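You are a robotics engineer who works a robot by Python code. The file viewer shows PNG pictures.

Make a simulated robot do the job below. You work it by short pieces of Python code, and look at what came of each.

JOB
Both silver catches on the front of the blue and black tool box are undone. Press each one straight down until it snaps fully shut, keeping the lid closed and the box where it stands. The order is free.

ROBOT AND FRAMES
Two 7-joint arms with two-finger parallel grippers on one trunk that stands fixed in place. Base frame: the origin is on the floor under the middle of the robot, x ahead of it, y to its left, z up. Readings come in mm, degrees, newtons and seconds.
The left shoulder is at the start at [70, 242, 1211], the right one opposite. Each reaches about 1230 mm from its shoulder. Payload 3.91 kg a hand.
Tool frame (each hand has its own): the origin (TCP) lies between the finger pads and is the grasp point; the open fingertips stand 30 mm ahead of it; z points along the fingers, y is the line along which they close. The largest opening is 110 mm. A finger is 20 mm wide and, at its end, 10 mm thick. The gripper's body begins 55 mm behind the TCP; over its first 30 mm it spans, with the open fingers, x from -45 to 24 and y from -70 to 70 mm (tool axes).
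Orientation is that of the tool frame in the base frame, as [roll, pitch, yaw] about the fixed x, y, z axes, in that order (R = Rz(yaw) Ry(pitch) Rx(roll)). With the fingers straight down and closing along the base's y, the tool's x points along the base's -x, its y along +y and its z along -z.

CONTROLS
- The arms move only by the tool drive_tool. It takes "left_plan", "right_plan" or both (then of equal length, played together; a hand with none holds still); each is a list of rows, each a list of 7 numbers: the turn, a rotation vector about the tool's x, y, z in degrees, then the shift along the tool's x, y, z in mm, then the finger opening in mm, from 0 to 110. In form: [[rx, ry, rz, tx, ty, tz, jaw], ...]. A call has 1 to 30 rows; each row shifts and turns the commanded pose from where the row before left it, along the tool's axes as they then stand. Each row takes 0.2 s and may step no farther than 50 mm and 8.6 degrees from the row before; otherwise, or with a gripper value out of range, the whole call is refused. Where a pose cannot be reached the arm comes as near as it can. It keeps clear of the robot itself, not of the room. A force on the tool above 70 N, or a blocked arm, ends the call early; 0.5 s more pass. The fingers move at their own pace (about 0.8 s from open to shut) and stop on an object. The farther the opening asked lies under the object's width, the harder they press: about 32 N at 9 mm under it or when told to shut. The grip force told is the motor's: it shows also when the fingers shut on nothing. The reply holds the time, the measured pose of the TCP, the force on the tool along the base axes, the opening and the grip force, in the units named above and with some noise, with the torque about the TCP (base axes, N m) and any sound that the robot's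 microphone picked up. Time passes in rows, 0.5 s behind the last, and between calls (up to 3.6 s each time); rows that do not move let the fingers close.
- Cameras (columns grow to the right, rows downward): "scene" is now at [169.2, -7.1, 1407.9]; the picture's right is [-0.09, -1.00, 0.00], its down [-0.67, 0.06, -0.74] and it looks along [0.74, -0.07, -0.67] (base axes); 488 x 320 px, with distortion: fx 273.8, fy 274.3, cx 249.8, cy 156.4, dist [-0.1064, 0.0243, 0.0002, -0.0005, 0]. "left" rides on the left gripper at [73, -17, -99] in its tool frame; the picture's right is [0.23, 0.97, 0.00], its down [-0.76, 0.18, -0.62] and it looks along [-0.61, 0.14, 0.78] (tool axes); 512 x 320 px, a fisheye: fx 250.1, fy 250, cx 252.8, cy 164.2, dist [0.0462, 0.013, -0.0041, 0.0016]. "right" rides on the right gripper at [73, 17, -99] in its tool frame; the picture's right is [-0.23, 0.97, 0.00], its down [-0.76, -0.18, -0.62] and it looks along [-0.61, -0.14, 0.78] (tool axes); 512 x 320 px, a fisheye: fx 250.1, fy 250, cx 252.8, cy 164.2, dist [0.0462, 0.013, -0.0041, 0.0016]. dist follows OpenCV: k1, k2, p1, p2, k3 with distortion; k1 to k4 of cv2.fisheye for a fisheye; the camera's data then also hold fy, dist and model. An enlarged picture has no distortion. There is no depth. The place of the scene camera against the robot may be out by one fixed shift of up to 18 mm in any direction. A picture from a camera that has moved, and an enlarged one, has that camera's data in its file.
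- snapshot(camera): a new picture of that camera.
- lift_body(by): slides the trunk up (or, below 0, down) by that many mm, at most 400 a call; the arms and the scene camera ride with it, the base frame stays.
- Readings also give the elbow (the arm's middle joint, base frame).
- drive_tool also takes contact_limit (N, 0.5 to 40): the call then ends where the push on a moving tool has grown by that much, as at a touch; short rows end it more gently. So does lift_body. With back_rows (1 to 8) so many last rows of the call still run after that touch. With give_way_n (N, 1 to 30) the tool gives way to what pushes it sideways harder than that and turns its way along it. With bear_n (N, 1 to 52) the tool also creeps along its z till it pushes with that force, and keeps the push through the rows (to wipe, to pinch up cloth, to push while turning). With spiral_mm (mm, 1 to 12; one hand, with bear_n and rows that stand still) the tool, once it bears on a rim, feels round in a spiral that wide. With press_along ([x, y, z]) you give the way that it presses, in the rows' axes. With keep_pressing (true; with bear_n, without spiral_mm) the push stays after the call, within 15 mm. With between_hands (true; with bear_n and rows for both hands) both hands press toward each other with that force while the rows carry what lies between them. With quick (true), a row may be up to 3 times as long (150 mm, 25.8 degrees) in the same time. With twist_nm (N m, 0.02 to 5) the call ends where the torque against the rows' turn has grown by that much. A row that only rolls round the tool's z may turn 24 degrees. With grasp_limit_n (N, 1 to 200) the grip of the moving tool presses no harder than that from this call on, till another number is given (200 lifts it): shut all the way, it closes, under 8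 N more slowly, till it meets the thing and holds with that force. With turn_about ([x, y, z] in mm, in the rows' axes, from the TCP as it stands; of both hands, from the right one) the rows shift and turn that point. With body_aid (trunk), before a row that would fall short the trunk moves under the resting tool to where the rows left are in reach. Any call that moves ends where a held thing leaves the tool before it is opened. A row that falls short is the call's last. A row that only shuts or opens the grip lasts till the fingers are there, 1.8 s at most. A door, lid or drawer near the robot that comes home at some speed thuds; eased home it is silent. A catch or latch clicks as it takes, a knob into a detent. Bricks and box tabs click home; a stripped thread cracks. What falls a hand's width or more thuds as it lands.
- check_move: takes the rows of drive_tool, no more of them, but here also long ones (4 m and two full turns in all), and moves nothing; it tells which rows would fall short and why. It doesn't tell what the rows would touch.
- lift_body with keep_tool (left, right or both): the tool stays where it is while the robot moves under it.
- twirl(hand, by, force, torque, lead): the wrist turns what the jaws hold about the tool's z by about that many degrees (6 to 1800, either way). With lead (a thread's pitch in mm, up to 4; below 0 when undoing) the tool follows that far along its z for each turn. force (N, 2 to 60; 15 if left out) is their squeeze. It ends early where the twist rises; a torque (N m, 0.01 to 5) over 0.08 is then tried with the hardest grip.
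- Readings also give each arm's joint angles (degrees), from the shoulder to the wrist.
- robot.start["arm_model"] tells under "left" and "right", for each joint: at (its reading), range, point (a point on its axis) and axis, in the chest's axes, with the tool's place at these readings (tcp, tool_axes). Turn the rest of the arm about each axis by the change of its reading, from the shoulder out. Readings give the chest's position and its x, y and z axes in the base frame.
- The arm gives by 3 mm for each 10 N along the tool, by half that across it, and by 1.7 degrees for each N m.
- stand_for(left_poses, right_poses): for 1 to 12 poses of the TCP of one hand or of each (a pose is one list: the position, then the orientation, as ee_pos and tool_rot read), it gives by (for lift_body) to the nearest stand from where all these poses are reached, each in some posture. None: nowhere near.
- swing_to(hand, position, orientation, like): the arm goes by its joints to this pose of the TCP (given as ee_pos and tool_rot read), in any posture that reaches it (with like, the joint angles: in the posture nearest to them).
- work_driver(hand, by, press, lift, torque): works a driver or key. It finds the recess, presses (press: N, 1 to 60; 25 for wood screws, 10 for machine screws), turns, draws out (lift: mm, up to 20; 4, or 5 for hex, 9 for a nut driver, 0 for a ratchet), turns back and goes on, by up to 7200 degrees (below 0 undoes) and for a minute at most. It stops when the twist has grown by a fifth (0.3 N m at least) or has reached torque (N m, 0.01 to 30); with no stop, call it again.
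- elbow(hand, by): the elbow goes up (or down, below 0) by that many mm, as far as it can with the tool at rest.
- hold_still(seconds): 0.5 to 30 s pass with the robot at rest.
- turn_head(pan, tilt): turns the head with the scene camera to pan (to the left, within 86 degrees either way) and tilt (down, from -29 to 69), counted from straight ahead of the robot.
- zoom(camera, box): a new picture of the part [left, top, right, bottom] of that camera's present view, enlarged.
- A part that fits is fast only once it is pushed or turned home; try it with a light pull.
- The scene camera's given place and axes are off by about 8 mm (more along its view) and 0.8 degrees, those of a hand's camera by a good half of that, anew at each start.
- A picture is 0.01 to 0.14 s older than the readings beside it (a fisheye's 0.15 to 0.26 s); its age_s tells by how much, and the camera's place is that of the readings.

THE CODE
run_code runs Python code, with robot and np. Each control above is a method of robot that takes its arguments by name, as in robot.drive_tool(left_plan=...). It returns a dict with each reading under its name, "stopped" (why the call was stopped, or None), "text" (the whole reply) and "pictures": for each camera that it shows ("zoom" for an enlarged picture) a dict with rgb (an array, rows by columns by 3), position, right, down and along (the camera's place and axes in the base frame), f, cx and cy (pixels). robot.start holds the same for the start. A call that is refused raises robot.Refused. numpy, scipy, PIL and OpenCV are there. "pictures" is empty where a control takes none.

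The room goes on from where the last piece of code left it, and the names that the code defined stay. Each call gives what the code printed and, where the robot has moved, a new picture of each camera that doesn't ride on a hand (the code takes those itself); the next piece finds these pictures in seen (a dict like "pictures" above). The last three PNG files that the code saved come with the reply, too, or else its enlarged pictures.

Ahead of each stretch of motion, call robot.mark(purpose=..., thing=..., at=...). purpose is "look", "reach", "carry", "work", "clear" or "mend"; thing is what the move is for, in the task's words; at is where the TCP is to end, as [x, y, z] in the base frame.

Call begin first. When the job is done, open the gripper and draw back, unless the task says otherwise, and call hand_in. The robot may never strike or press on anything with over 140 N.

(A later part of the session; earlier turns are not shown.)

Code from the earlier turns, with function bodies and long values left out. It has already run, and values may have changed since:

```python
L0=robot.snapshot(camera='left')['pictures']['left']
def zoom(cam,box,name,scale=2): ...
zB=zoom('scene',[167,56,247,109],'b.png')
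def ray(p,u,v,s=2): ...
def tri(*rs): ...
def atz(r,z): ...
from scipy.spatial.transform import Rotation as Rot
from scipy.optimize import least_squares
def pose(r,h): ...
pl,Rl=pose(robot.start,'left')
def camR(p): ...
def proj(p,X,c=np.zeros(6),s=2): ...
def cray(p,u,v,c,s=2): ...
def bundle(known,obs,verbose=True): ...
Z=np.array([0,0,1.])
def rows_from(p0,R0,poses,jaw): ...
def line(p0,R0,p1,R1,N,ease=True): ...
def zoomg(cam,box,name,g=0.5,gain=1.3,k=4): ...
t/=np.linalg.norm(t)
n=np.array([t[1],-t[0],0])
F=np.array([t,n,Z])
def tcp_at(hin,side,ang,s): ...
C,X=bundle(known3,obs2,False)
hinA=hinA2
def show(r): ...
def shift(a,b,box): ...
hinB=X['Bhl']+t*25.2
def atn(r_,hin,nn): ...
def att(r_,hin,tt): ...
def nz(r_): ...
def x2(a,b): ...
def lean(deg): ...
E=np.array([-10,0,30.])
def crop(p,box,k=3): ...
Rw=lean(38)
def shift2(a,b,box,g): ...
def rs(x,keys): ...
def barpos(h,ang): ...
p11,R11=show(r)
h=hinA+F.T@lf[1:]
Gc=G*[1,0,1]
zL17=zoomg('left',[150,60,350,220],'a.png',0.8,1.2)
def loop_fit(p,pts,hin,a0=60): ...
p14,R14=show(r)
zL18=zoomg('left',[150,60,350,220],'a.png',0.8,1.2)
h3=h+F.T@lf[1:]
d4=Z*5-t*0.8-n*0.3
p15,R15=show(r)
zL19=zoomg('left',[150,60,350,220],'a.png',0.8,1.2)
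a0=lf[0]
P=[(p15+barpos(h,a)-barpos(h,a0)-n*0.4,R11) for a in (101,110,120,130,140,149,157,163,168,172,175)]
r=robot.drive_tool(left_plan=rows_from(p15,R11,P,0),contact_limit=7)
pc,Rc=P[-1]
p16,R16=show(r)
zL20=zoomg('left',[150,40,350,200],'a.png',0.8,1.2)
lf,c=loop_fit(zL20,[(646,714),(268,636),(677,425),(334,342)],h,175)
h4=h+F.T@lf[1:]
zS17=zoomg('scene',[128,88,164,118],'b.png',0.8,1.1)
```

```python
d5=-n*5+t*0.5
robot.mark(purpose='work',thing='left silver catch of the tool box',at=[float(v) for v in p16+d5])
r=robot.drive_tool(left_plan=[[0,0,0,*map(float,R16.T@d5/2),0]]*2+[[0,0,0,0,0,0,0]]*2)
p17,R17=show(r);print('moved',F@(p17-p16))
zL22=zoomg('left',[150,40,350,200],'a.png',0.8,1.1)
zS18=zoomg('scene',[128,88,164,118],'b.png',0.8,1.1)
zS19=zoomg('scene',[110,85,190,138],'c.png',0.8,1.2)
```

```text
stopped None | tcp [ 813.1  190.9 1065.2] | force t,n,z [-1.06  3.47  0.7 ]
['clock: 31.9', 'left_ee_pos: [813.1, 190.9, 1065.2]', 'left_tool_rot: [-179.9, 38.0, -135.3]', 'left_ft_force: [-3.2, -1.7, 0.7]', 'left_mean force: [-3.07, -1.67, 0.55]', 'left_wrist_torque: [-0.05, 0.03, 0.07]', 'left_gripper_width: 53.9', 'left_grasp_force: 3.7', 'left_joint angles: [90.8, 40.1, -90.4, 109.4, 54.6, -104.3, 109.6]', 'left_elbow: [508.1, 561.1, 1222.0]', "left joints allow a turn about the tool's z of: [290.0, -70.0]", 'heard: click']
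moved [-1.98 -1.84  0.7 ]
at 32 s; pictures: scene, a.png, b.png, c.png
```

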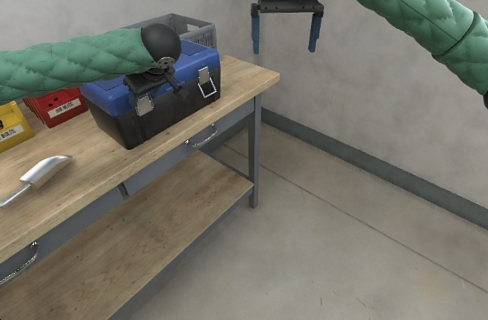

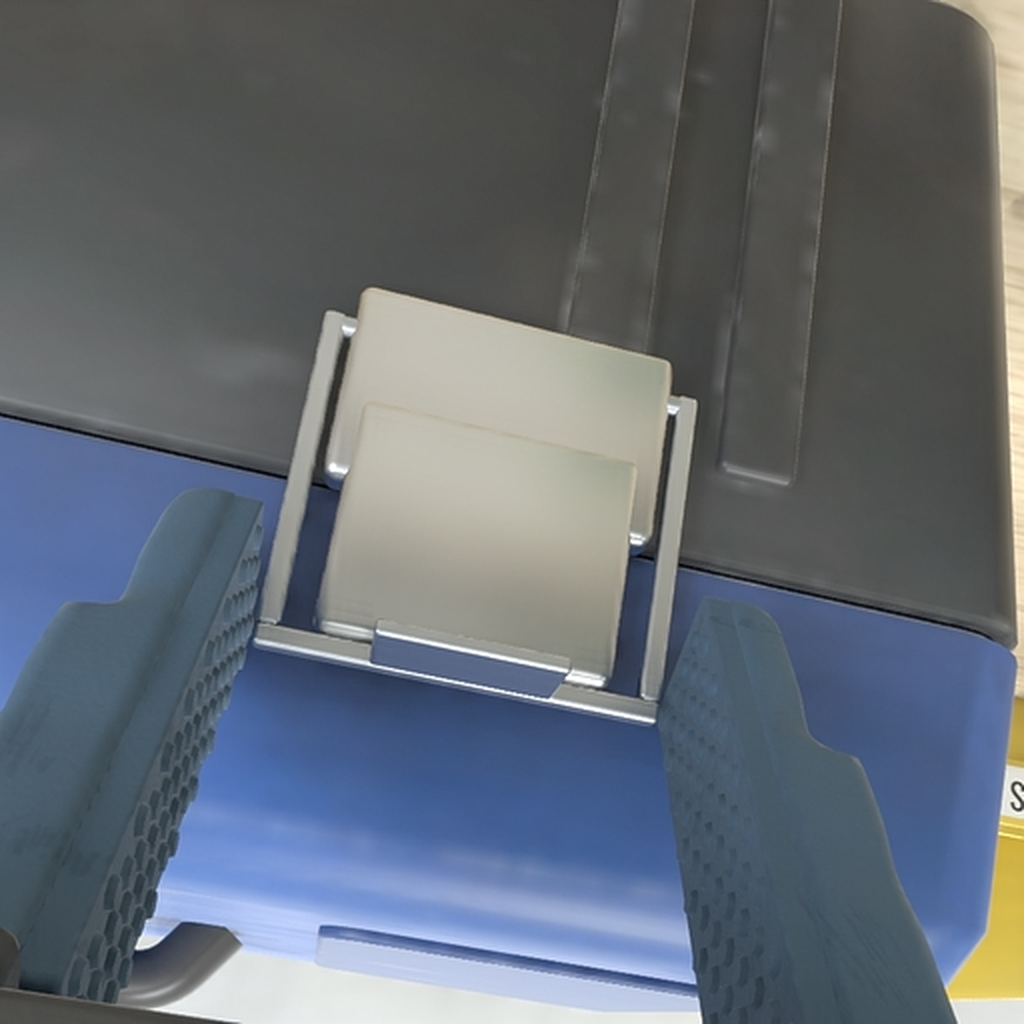

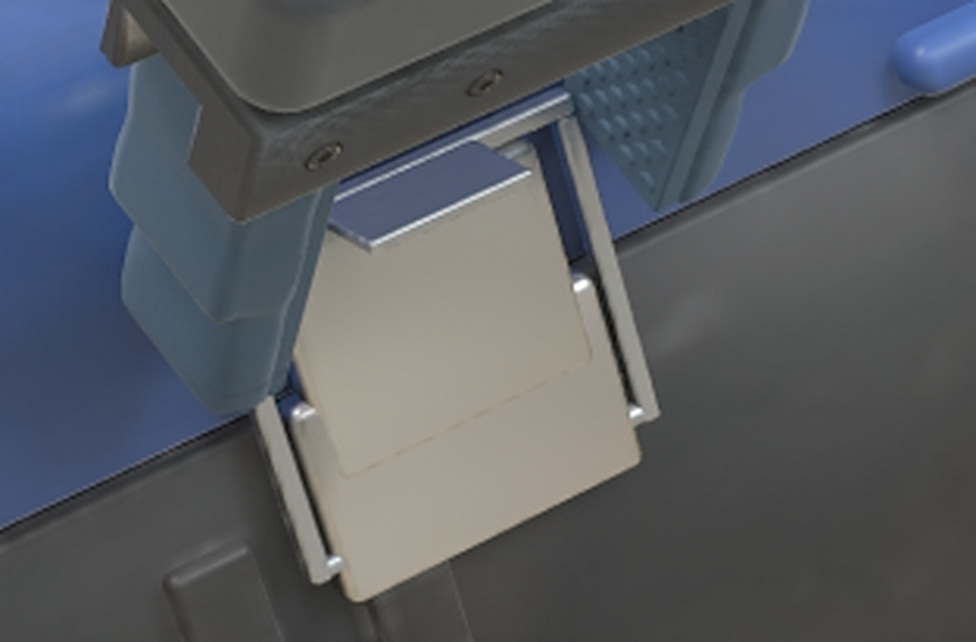

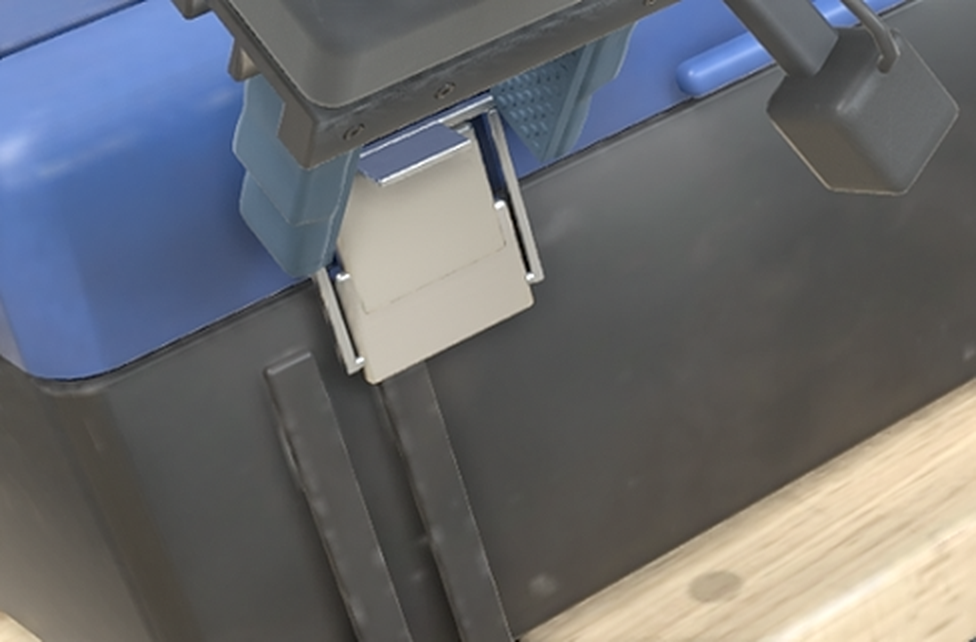

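```python
print(loop_fit(zL22,[(647,710),(268,633),(685,407),(335,321)],h4,175))
robot.mark(purpose='clear',thing='left silver catch of the tool box',at=[float(v) for v in p17+n*8])
r=robot.drive_tool(left_plan=[[0,0,0,0,0,0,68],[0,0,0,*map(float,R17.T@(n*8)),68]])
p18,R18=show(r);print('moved',F@(p18-p17))
zL23=zoomg('left',[150,40,350,200],'a.png',0.8,1.1)
zS20=zoomg('scene',[128,88,164,118],'b.png',0.8,1.1)
zS21=zoomg('scene',[167,56,247,109],'c.png',0.8,1.2)
```

```text
(array([178.75,   0.98,   1.95,  -0.13]), np.float64(1.4732443902325432))
stopped None | tcp [ 809.   186.4 1064.1] | force t,n,z [-0.64 -0.21 -0.4 ]
['clock: 32.9', 'left_ee_pos: [809.0, 186.4, 1064.1]', 'left_tool_rot: [-179.9, 38.0, -135.1]', 'left_ft_force: [-0.3, 0.6, -0.4]', 'left_wrist_torque: [-0.01, -0.04, 0.02]', 'left_gripper_width: 67.8', 'left_grasp_force: 0.0', 'left_joint angles: [90.7, 39.9, -90.2, 110.0, 54.7, -104.8, 110.2]', 'left_elbow: [511.2, 560.8, 1219.5]', "left joints allow a turn about the tool's z of: [290.0, -70.0]"]
moved [ 0.29  6.08 -1.1 ]
at 33 s; pictures: scene, a.png, b.png, c.png
```

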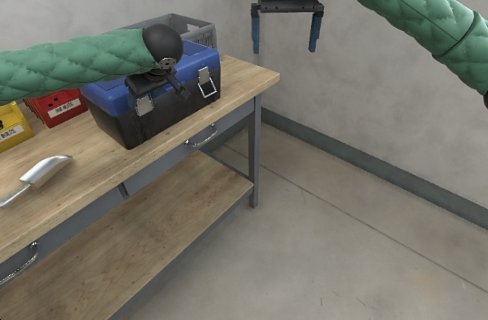

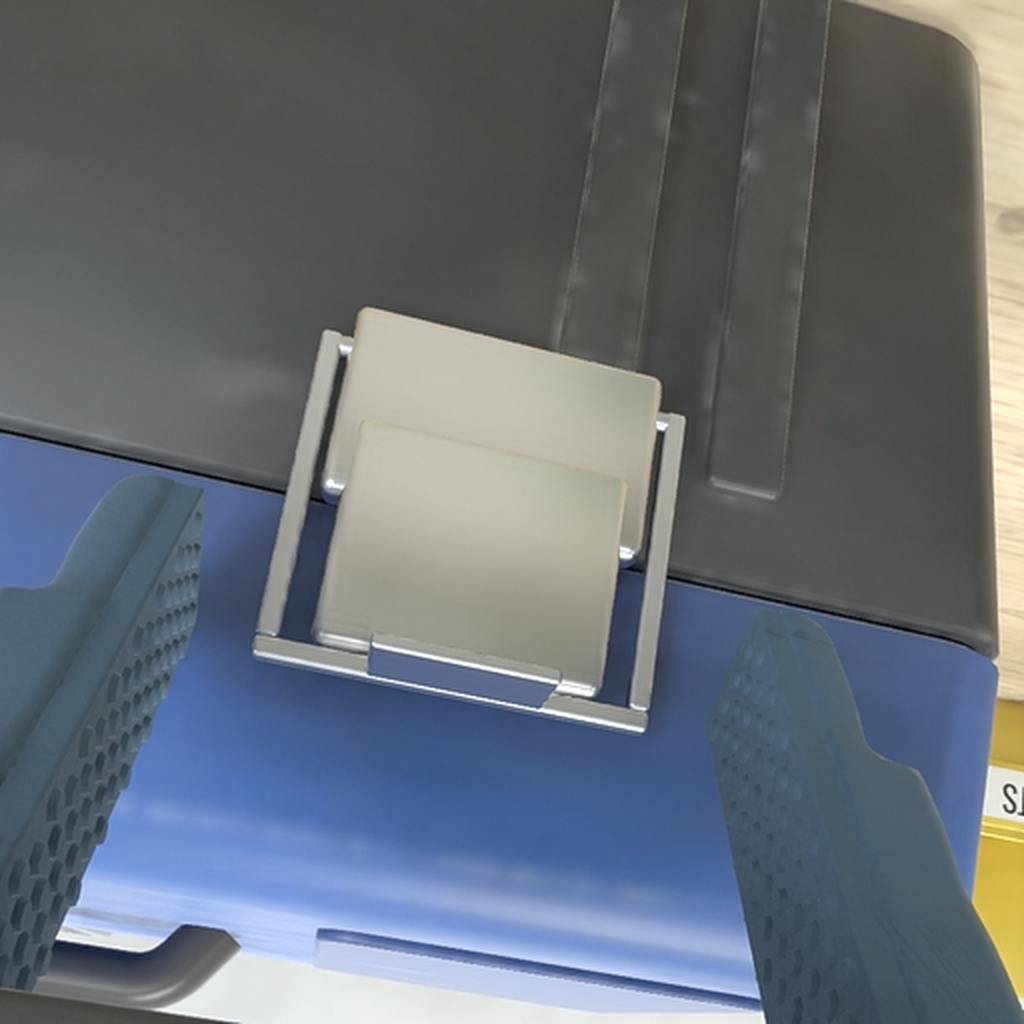

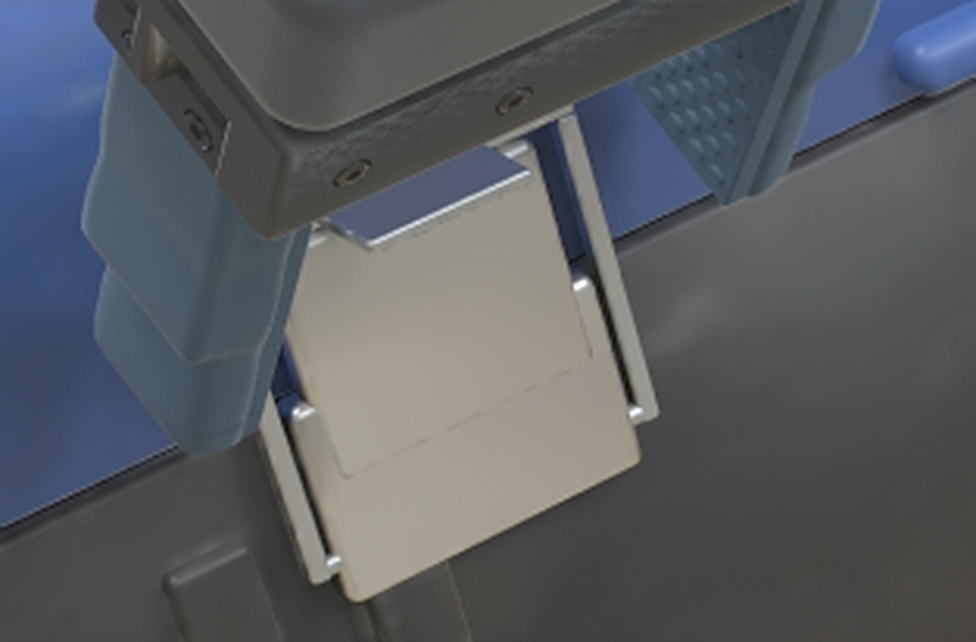

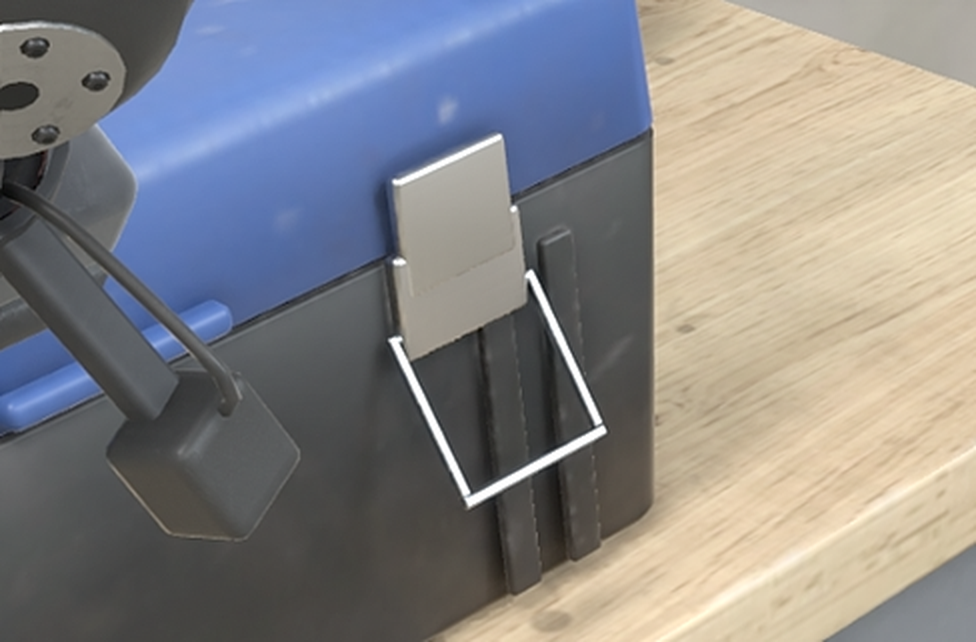

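```python
from scipy.ndimage import map_coordinates,gaussian_filter
def edge(p,a,b,w=6):
    g=gaussian_filter(p['rgb'].astype(float).mean(2),1);a=np.array(a,float);b=np.array(b,float)
    u=(b-a)/np.linalg.norm(b-a);v=np.array([-u[1],u[0]]);o=np.arange(-w,w+.01,.25);Q=[]
    for s in np.linspace(0,1,60):
        q=a+(b-a)*s+o[:,None]*v;pr_=map_coordinates(g,[(q[:,1]+.5)/2-.5,(q[:,0]+.5)/2-.5],order=3)
        d=np.abs(np.gradient(pr_));d=np.clip(d-.5*d.max(),0,None);Q.append(a+(b-a)*s+v*(d@o)/d.sum())
    Q=np.array(Q);m=Q.mean(0);dd=np.linalg.svd(Q-m)[2][0];return m-dd*100,m+dd*100,np.std((Q-m)@[-dd[1],dd[0]])
def tilt(p,a,b,c,w=6):
    q0,q1,e=edge(p,a,b,w);N_=np.cross(cray(p,*q0,c)[1],cray(p,*q1,c)[1])
    return round(float(np.degrees(np.arctan(-(N_@Z)/(N_@n)))),2),round(float(e),2)
print('side bar',tilt(zS20,(582,135),(656,400),C[0]))
print('side bar before click',tilt(zS17,(596,150),(657,400),C[0]))
print('upper plate',tilt(zS20,(539,160),(566,260),C[0]))
print('lower plate',tilt(zS20,(594,295),(624,400),C[0],4))
print('B open',tilt(zS21,(541,287),(598,415),C[0],4))
for uv,k in (((470,502),'Btl'),((602,430),'Btr'),((395,342),'Bhl')):
    print(k,F@(atz(cray(zS21,*uv,C[0]),X[k][2])-X[k]))
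for k,b,g in (('knot',(665,295,715,335),(-5,13)),('tip',(455,465,505,510),(-6,12)),('plate',(480,105,525,150),(-7,13))):
    print(k,shift2(zB,zS21,b,g))
print('hinB',F@(hinB-hinA),'h',F@(h-hinA),'h4',F@(h4-hinA))
```

```text
side bar (0.63, 0.2)
side bar before click (3.78, 0.22)
upper plate (0.67, 0.22)
lower plate (0.29, 0.16)
B open (-29.47, 0.04)
Btl [ 2.41 -3.48  0.  ]
Btr [ 3.17 -3.25  0.  ]
Bhl [ 3.19 -3.98  0.  ]
knot (array([-3.14, 15.76]), 0.9975334630220078)
tip (array([-6.44, 10.29]), 0.99869207322414)
plate (array([-6.19, 13.57]), 0.999382255984189)
hinB [223.64  -0.95  -1.04] h [ 4.51 -2.75 -0.84] h4 [ 2.84 -6.61 -0.73]
at 33 s; pictures: none, as the robot has not moved
```

```python
hB=hinA+F.T@np.array([225.5,-3,-1]);Gc=np.array([-7.5,0,26.8])
gB=barpos(hB,29.7)-Rw@Gc;preB=gB-Rw[:,2]*14
ctrl=np.array([p18,p18+n*70,preB+n*35+Z*25-t*10,preB])
N=12;P=[]
for i in range(1,N+1):
    s=i/N;s=s*s*(3-2*s)
    P.append((np.array([(1-s)**3,3*s*(1-s)**2,3*s*s*(1-s),s**3])@ctrl,Rw))
print(np.array([F@(q+Rw@E-h4) for q,_ in P]))
ck=robot.check_move(left_plan=rows_from(p18,R18,P+[(barpos(hB,a)-Rw@Gc,Rw) for a in (30,60,90,120,150,183)],70))['text'];print(ck)
if 'every row is in reach' in ck:
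    robot.mark(purpose='reach',thing='right silver catch of the tool box',at=[float(v) for v in gB])
    r=robot.drive_tool(left_plan=rows_from(p18,R18,P,68))
    p19,R19=show(r);print(F@(p19-preB))
    zL24=zoomg('left',[150,60,350,220],'a.png',0.8,1.2,8)
```

```text
[[ -0.3   10.22  44.63]
 [  2.8   20.44  43.9 ]
 [ 13.48  33.35  41.3 ]
 [ 35.19  45.47  35.88]
 [ 67.8   54.17  27.39]
 [107.31  58.11  16.46]
 [147.28  57.21   4.37]
 [181.16  52.49  -7.31]
 [204.68  45.64 -17.25]
 [217.26  38.62 -24.59]
 [221.84  33.32 -29.02]
 [222.66  31.28 -30.53]]
every row is in reach
stopped None | tcp [950.1  10.3 989.7] | force t,n,z [0.35 0.49 0.  ]
['clock: 36.4', 'left_ee_pos: [950.1, 10.3, 989.7]', 'left_tool_rot: [179.9, 37.9, -135.2]', 'left_ft_force: [-0.1, -0.6, 0.0]', 'left_wrist_torque: [0.02, 0.01, 0.03]', 'left_gripper_width: 67.8', 'left_grasp_force: 0.1', 'left_joint angles: [86.7, 16.4, -92.7, 79.8, 50.9, -97.7, 107.4]', 'left_elbow: [599.6, 360.5, 1185.2]', "left joints allow a turn about the tool's z of: [290.0, -120.0]"]
[ 1.13 -0.72  0.82]
at 36 s; pictures: scene, a.png
```

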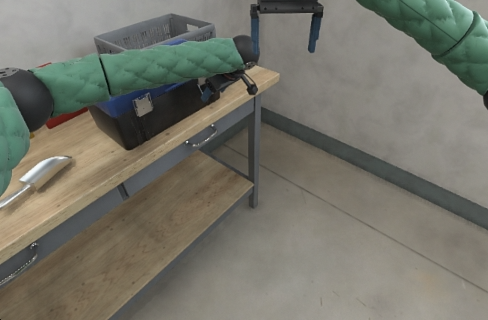

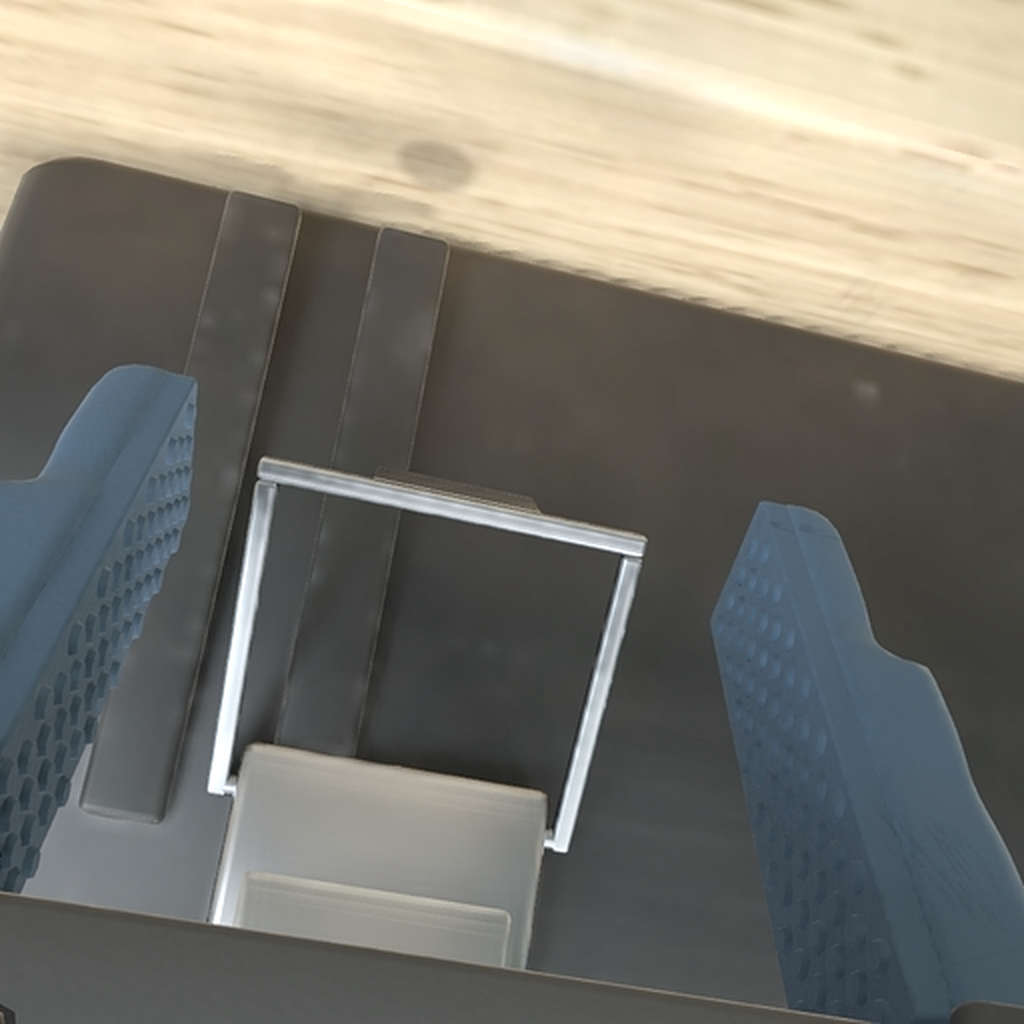

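```python
Rm=Rl.T@camR(L0);om=np.array([73,-17,-99.])
def rel_fit(p,pts,hin,a0):
    def model(x):
        h_=hin+F.T@x[1:4];b=barpos(h_,x[0]);return [b-t*25.2,b+t*25.2,h_-t*25.2,h_+t*25.2]
    s=least_squares(lambda x:np.concatenate([(proj(p,P_,C[1])-uv)/2 for P_,uv in zip(model(x),pts)]+[x[1:4]/50]),[a0,0,0,0])
    R_=camR(p)@Rm.T;p_=p['position']-R_@om;h_=hin+F.T@s.x[1:]
    return s.x[0],R_.T@(barpos(h_,s.x[0])-p_),h_,round(s.cost,1)
print(rel_fit(zL17,[(648,614),(258,537),(562,776),(246,718)],h,70))
print(rel_fit(zL19,[(646,616),(258,539),(573,668),(272,612)],h,90))
print(rel_fit(zL22,[(647,710),(268,633),(685,407),(335,321)],h,179))
fb=rel_fit(zL24,[(634,545),(269,470),(560,844),(218,787)],hB,30);print(fb,F@(fb[2]-hB))
```

```text
(np.float64(69.44799356659627), array([-7.59, -1.1 , 25.42]), array([ 830.32,  206.75, 1000.62]), np.float64(1.1))
(np.float64(92.93984700847071), array([-8.4 , -1.09, 26.09]), array([ 831.43,  207.51, 1003.11]), np.float64(0.4))
(np.float64(178.72780367828565), array([-7.08, -0.95, 26.8 ]), array([ 831.63,  206.78, 1001.87]), np.float64(0.8))
(np.float64(29.95727749178246), array([-6.74, -2.25, 39.92]), array([ 988.87,   47.95, 1002.78]), np.float64(0.2)) [ 1.84 -0.73  1.13]
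at 36 s; pictures: none, as the robot has not moved
```

```python
dl=np.array([0.9,-1.2,13.6])
r=robot.drive_tool(left_plan=[[0,0,0,*map(float,dl*.6),64],[0,0,0,*map(float,dl*.4),61],[0,0,0,0,0,0,0]],grasp_limit_n=5)
p20,R20=show(r)
assert 50<r['left_gripper_width']<57
P=[(p20+barpos(hB,a)-barpos(hB,30),Rw) for a in (35,43,53,64,75,86,97,108,119,130,141,151,160,168,174,179,182.5)]
robot.mark(purpose='work',thing='right silver catch of the tool box',at=[float(v) for v in P[-1][0]])
r=robot.drive_tool(left_plan=rows_from(p20,Rw,P,0),contact_limit=9)
p21,R21=show(r);print(F@(p21-P[-1][0]))
zL25=zoomg('left',[150,40,350,200],'a.png',0.8,1.1)
zS22=zoomg('scene',[185,60,225,96],'b.png',0.8,1.1)
```

```text
stopped None | tcp [955.7  15.4 978.7] | force t,n,z [-1.13  1.42  0.4 ]
['clock: 38.4', 'left_ee_pos: [955.7, 15.4, 978.7]', 'left_tool_rot: [-179.8, 37.9, -135.0]', 'left_ft_force: [-1.8, -0.2, 0.4]', 'left_wrist_torque: [-0.03, 0.02, 0.02]', 'left_gripper_width: 54.2', 'left_grasp_force: 6.1', 'left_joint angles: [86.0, 16.4, -92.6, 78.8, 50.3, -96.6, 107.0]', 'left_elbow: [596.3, 361.3, 1178.8]', "left joints allow a turn about the tool's z of: [280.0, -120.0]"]
stopped None | tcp [ 974.1   30.5 1064.5] | force t,n,z [-1.9   3.19 -0.5 ]
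['clock: 43.9', 'left_ee_pos: [974.1, 30.5, 1064.5]', 'left_tool_rot: [-179.9, 37.8, -135.0]', 'left_ft_force: [-3.6, -0.9, -0.5]', 'left_wrist_torque: [0.03, 0.07, 0.1]', 'left_gripper_width: 54.2', 'left_grasp_force: 6.5', 'left_joint angles: [90.4, 17.2, -90.0, 77.6, 53.1, -99.1, 102.3]', 'left_elbow: [597.9, 365.9, 1225.5]', "left joints allow a turn about the tool's z of: [280.0, -120.0]", 'heard: click']
[ 2.3   1.53 -0.74]
at 44 s; pictures: scene, a.png, b.png
```

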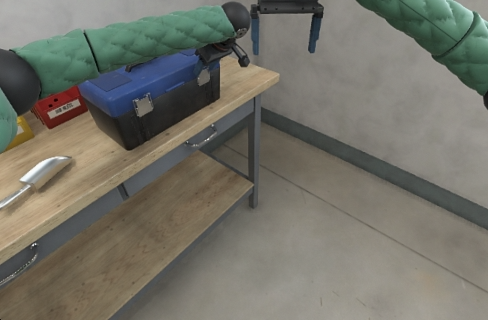

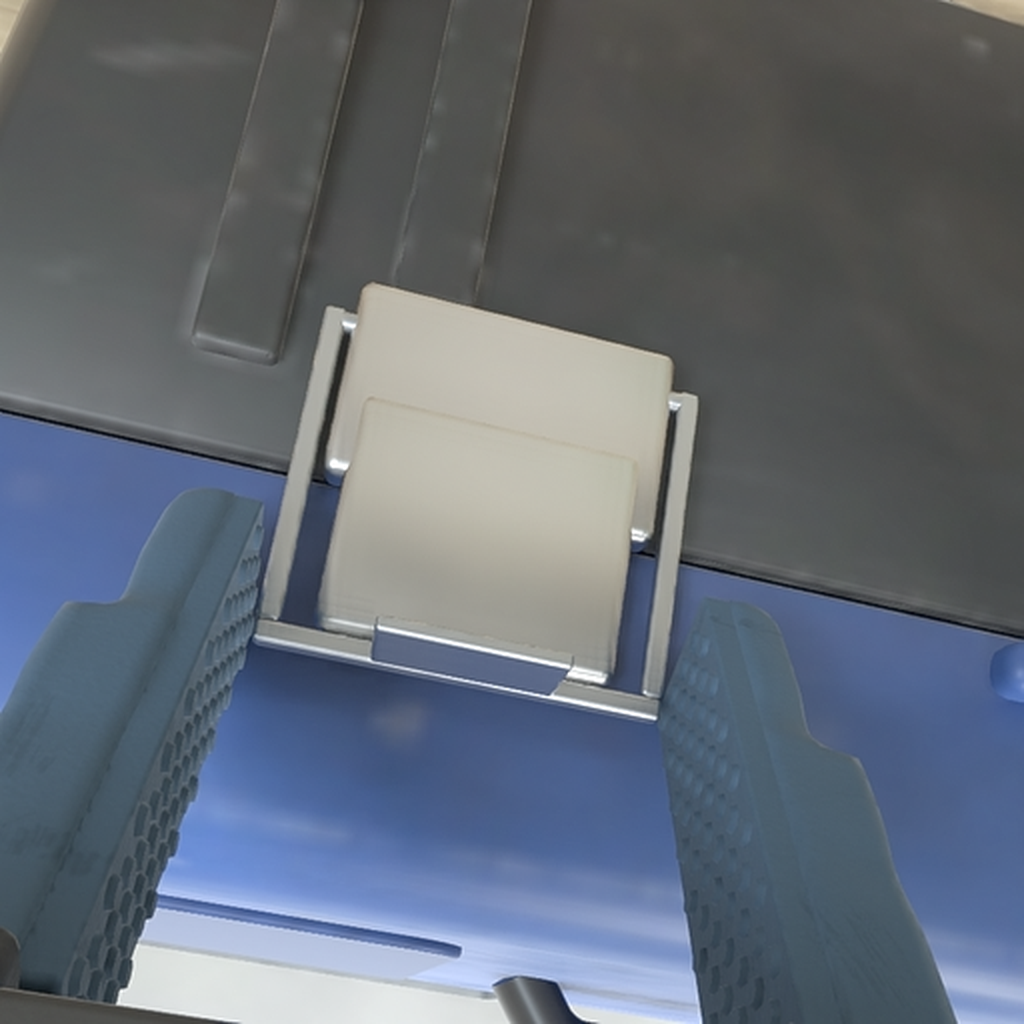

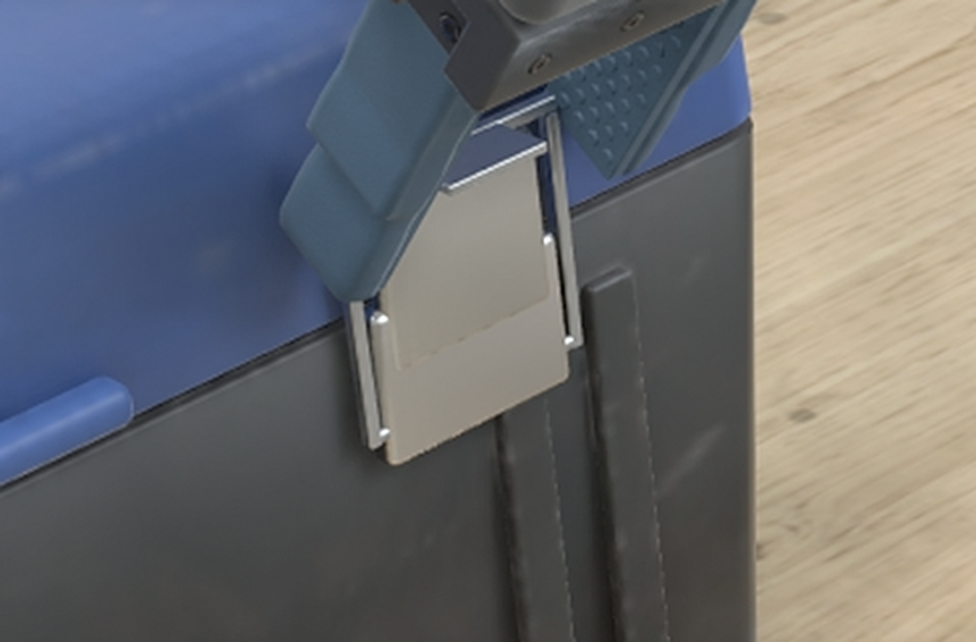

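```python
print(rel_fit(zL25,[(648,706),(269,630),(686,403),(336,317)],hB,179))
print('side bar',tilt(zS22,(559,130),(581,330),C[0],4),'plate',tilt(zS22,(536,165),(542,230),C[0],4),tilt(zS22,(556,250),(564,330),C[0],4))
Rf=lean(5);pf=np.array([925,22,1205.])
N=9;P=[(p21,R21)];rv=Rot.from_matrix(R21.T@Rf).as_rotvec()
e0=p21+R21@E;e3=pf+Rf@E;ctrl=np.array([e0,e0+n*28+Z*18,e3-Z*50,e3])
for i in range(1,N+1):
    s=i/N;s=s*s*(3-2*s);Q=R21@Rot.from_rotvec(rv*s).as_matrix()
    P.append((np.array([(1-s)**3,3*s*(1-s)**2,3*s*s*(1-s),s**3])@ctrl-Q@E,Q))
print(np.array([q-Q[:,2]*190 for q,Q in P]))
rows=rows_from(p21,R21,P,72)
ck=robot.check_move(left_plan=rows)['text'];print(ck)
if 'every row is in reach' in ck:
    robot.mark(purpose='clear',thing='right silver catch of the tool box',at=[float(v) for v in pf])
    r=robot.drive_tool(left_plan=rows);show(r)
    zE1=zoomg('scene',[128,88,164,118],'a.png',0.8,1.1)
    zE2=zoomg('scene',[185,60,225,96],'b.png',0.8,1.1)
    zE3=zoomg('scene',[70,30,235,160],'c.png',1,1)
```

```text
(np.float64(179.10532541984603), array([-6.75, -0.88, 27.15]), array([ 989.86,   48.82, 1001.21]), np.float64(0.5))
side bar (0.4, 0.26) plate (0.56, 0.11) (0.71, 0.1)
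[[ 891.52  -51.61 1214.63]
 [ 891.77  -51.23 1219.4 ]
 [ 892.06  -49.32 1233.26]
 [ 891.94  -44.48 1255.63]
 [ 891.92  -36.04 1284.68]
 [ 893.36  -24.65 1316.8 ]
 [ 897.45  -12.13 1347.39]
 [ 903.89   -0.77 1372.25]
 [ 910.37    7.29 1388.48]
 [ 913.27   10.31 1394.28]]
every row is in reach
stopped None | tcp [ 923.9   24.3 1205.4] | force t,n,z [0.35 0.07 0.7 ]
['clock: 46.9', 'left_ee_pos: [923.9, 24.3, 1205.4]', 'left_tool_rot: [-179.8, 5.2, -135.3]', 'left_ft_force: [0.2, -0.3, 0.7]', 'left_wrist_torque: [0.02, 0.0, 0.01]', 'left_gripper_width: 72.0', 'left_grasp_force: 0.0', 'left_joint angles: [96.8, 19.7, -80.1, 73.8, 87.1, -103.8, 98.4]', 'left_elbow: [584.8, 390.9, 1289.0]', "left joints allow a turn about the tool's z of: [260.0, -70.0]"]
at 47 s; pictures: scene, a.png, b.png, c.png
```

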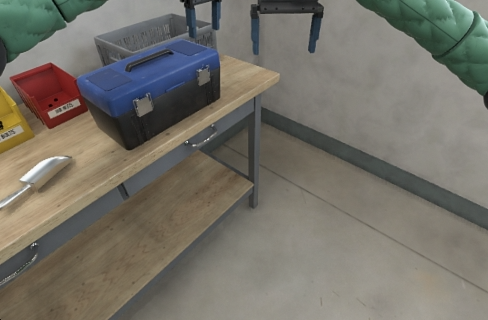

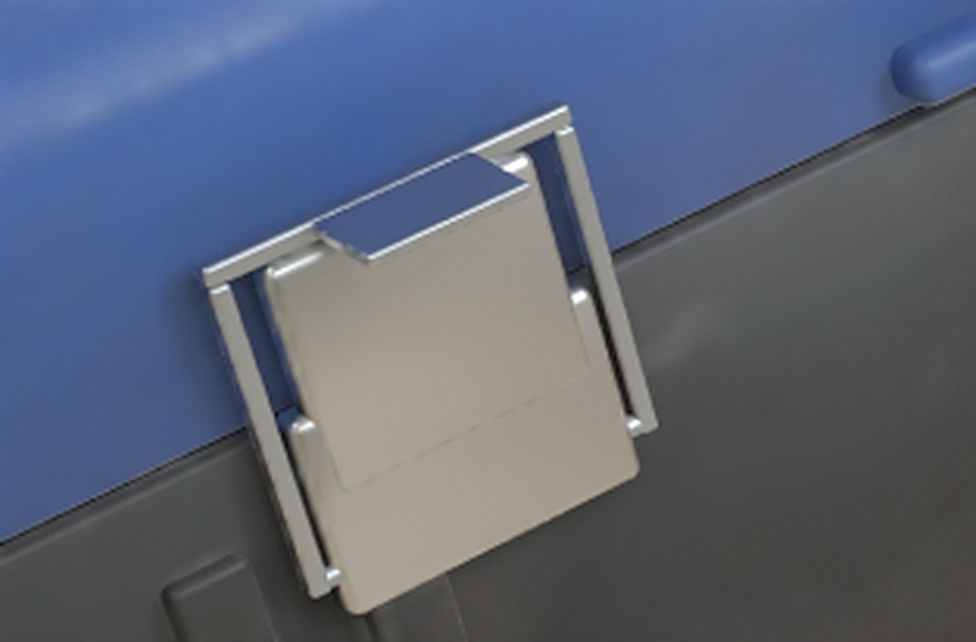

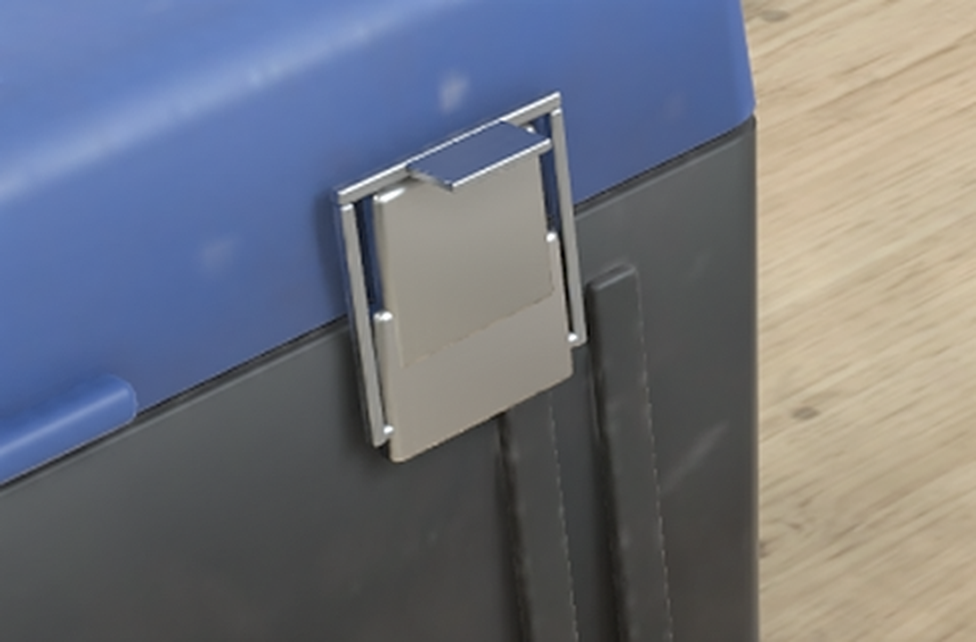

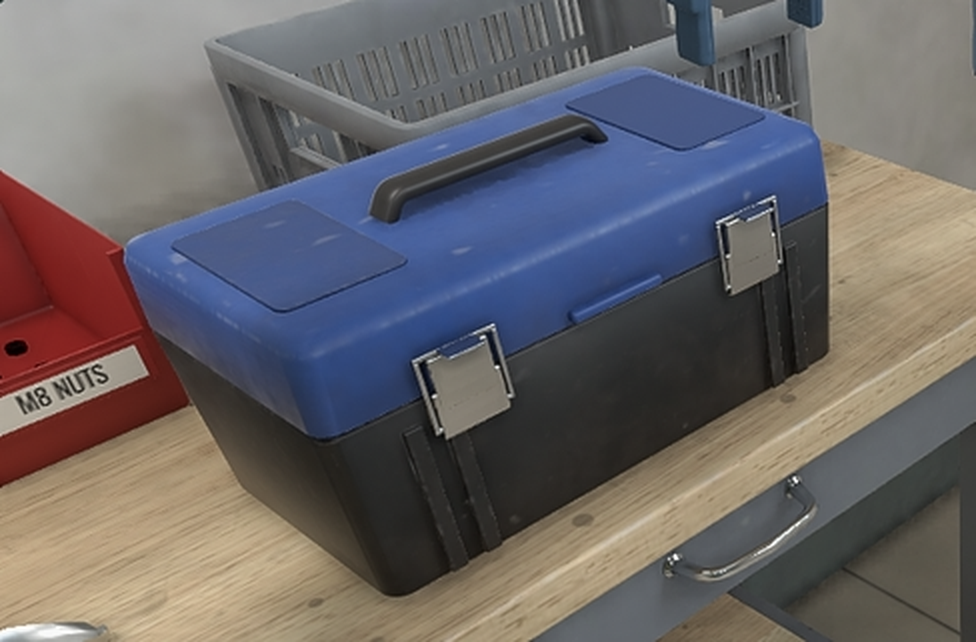

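Request:
hand_in()

```text
Handed in.
```

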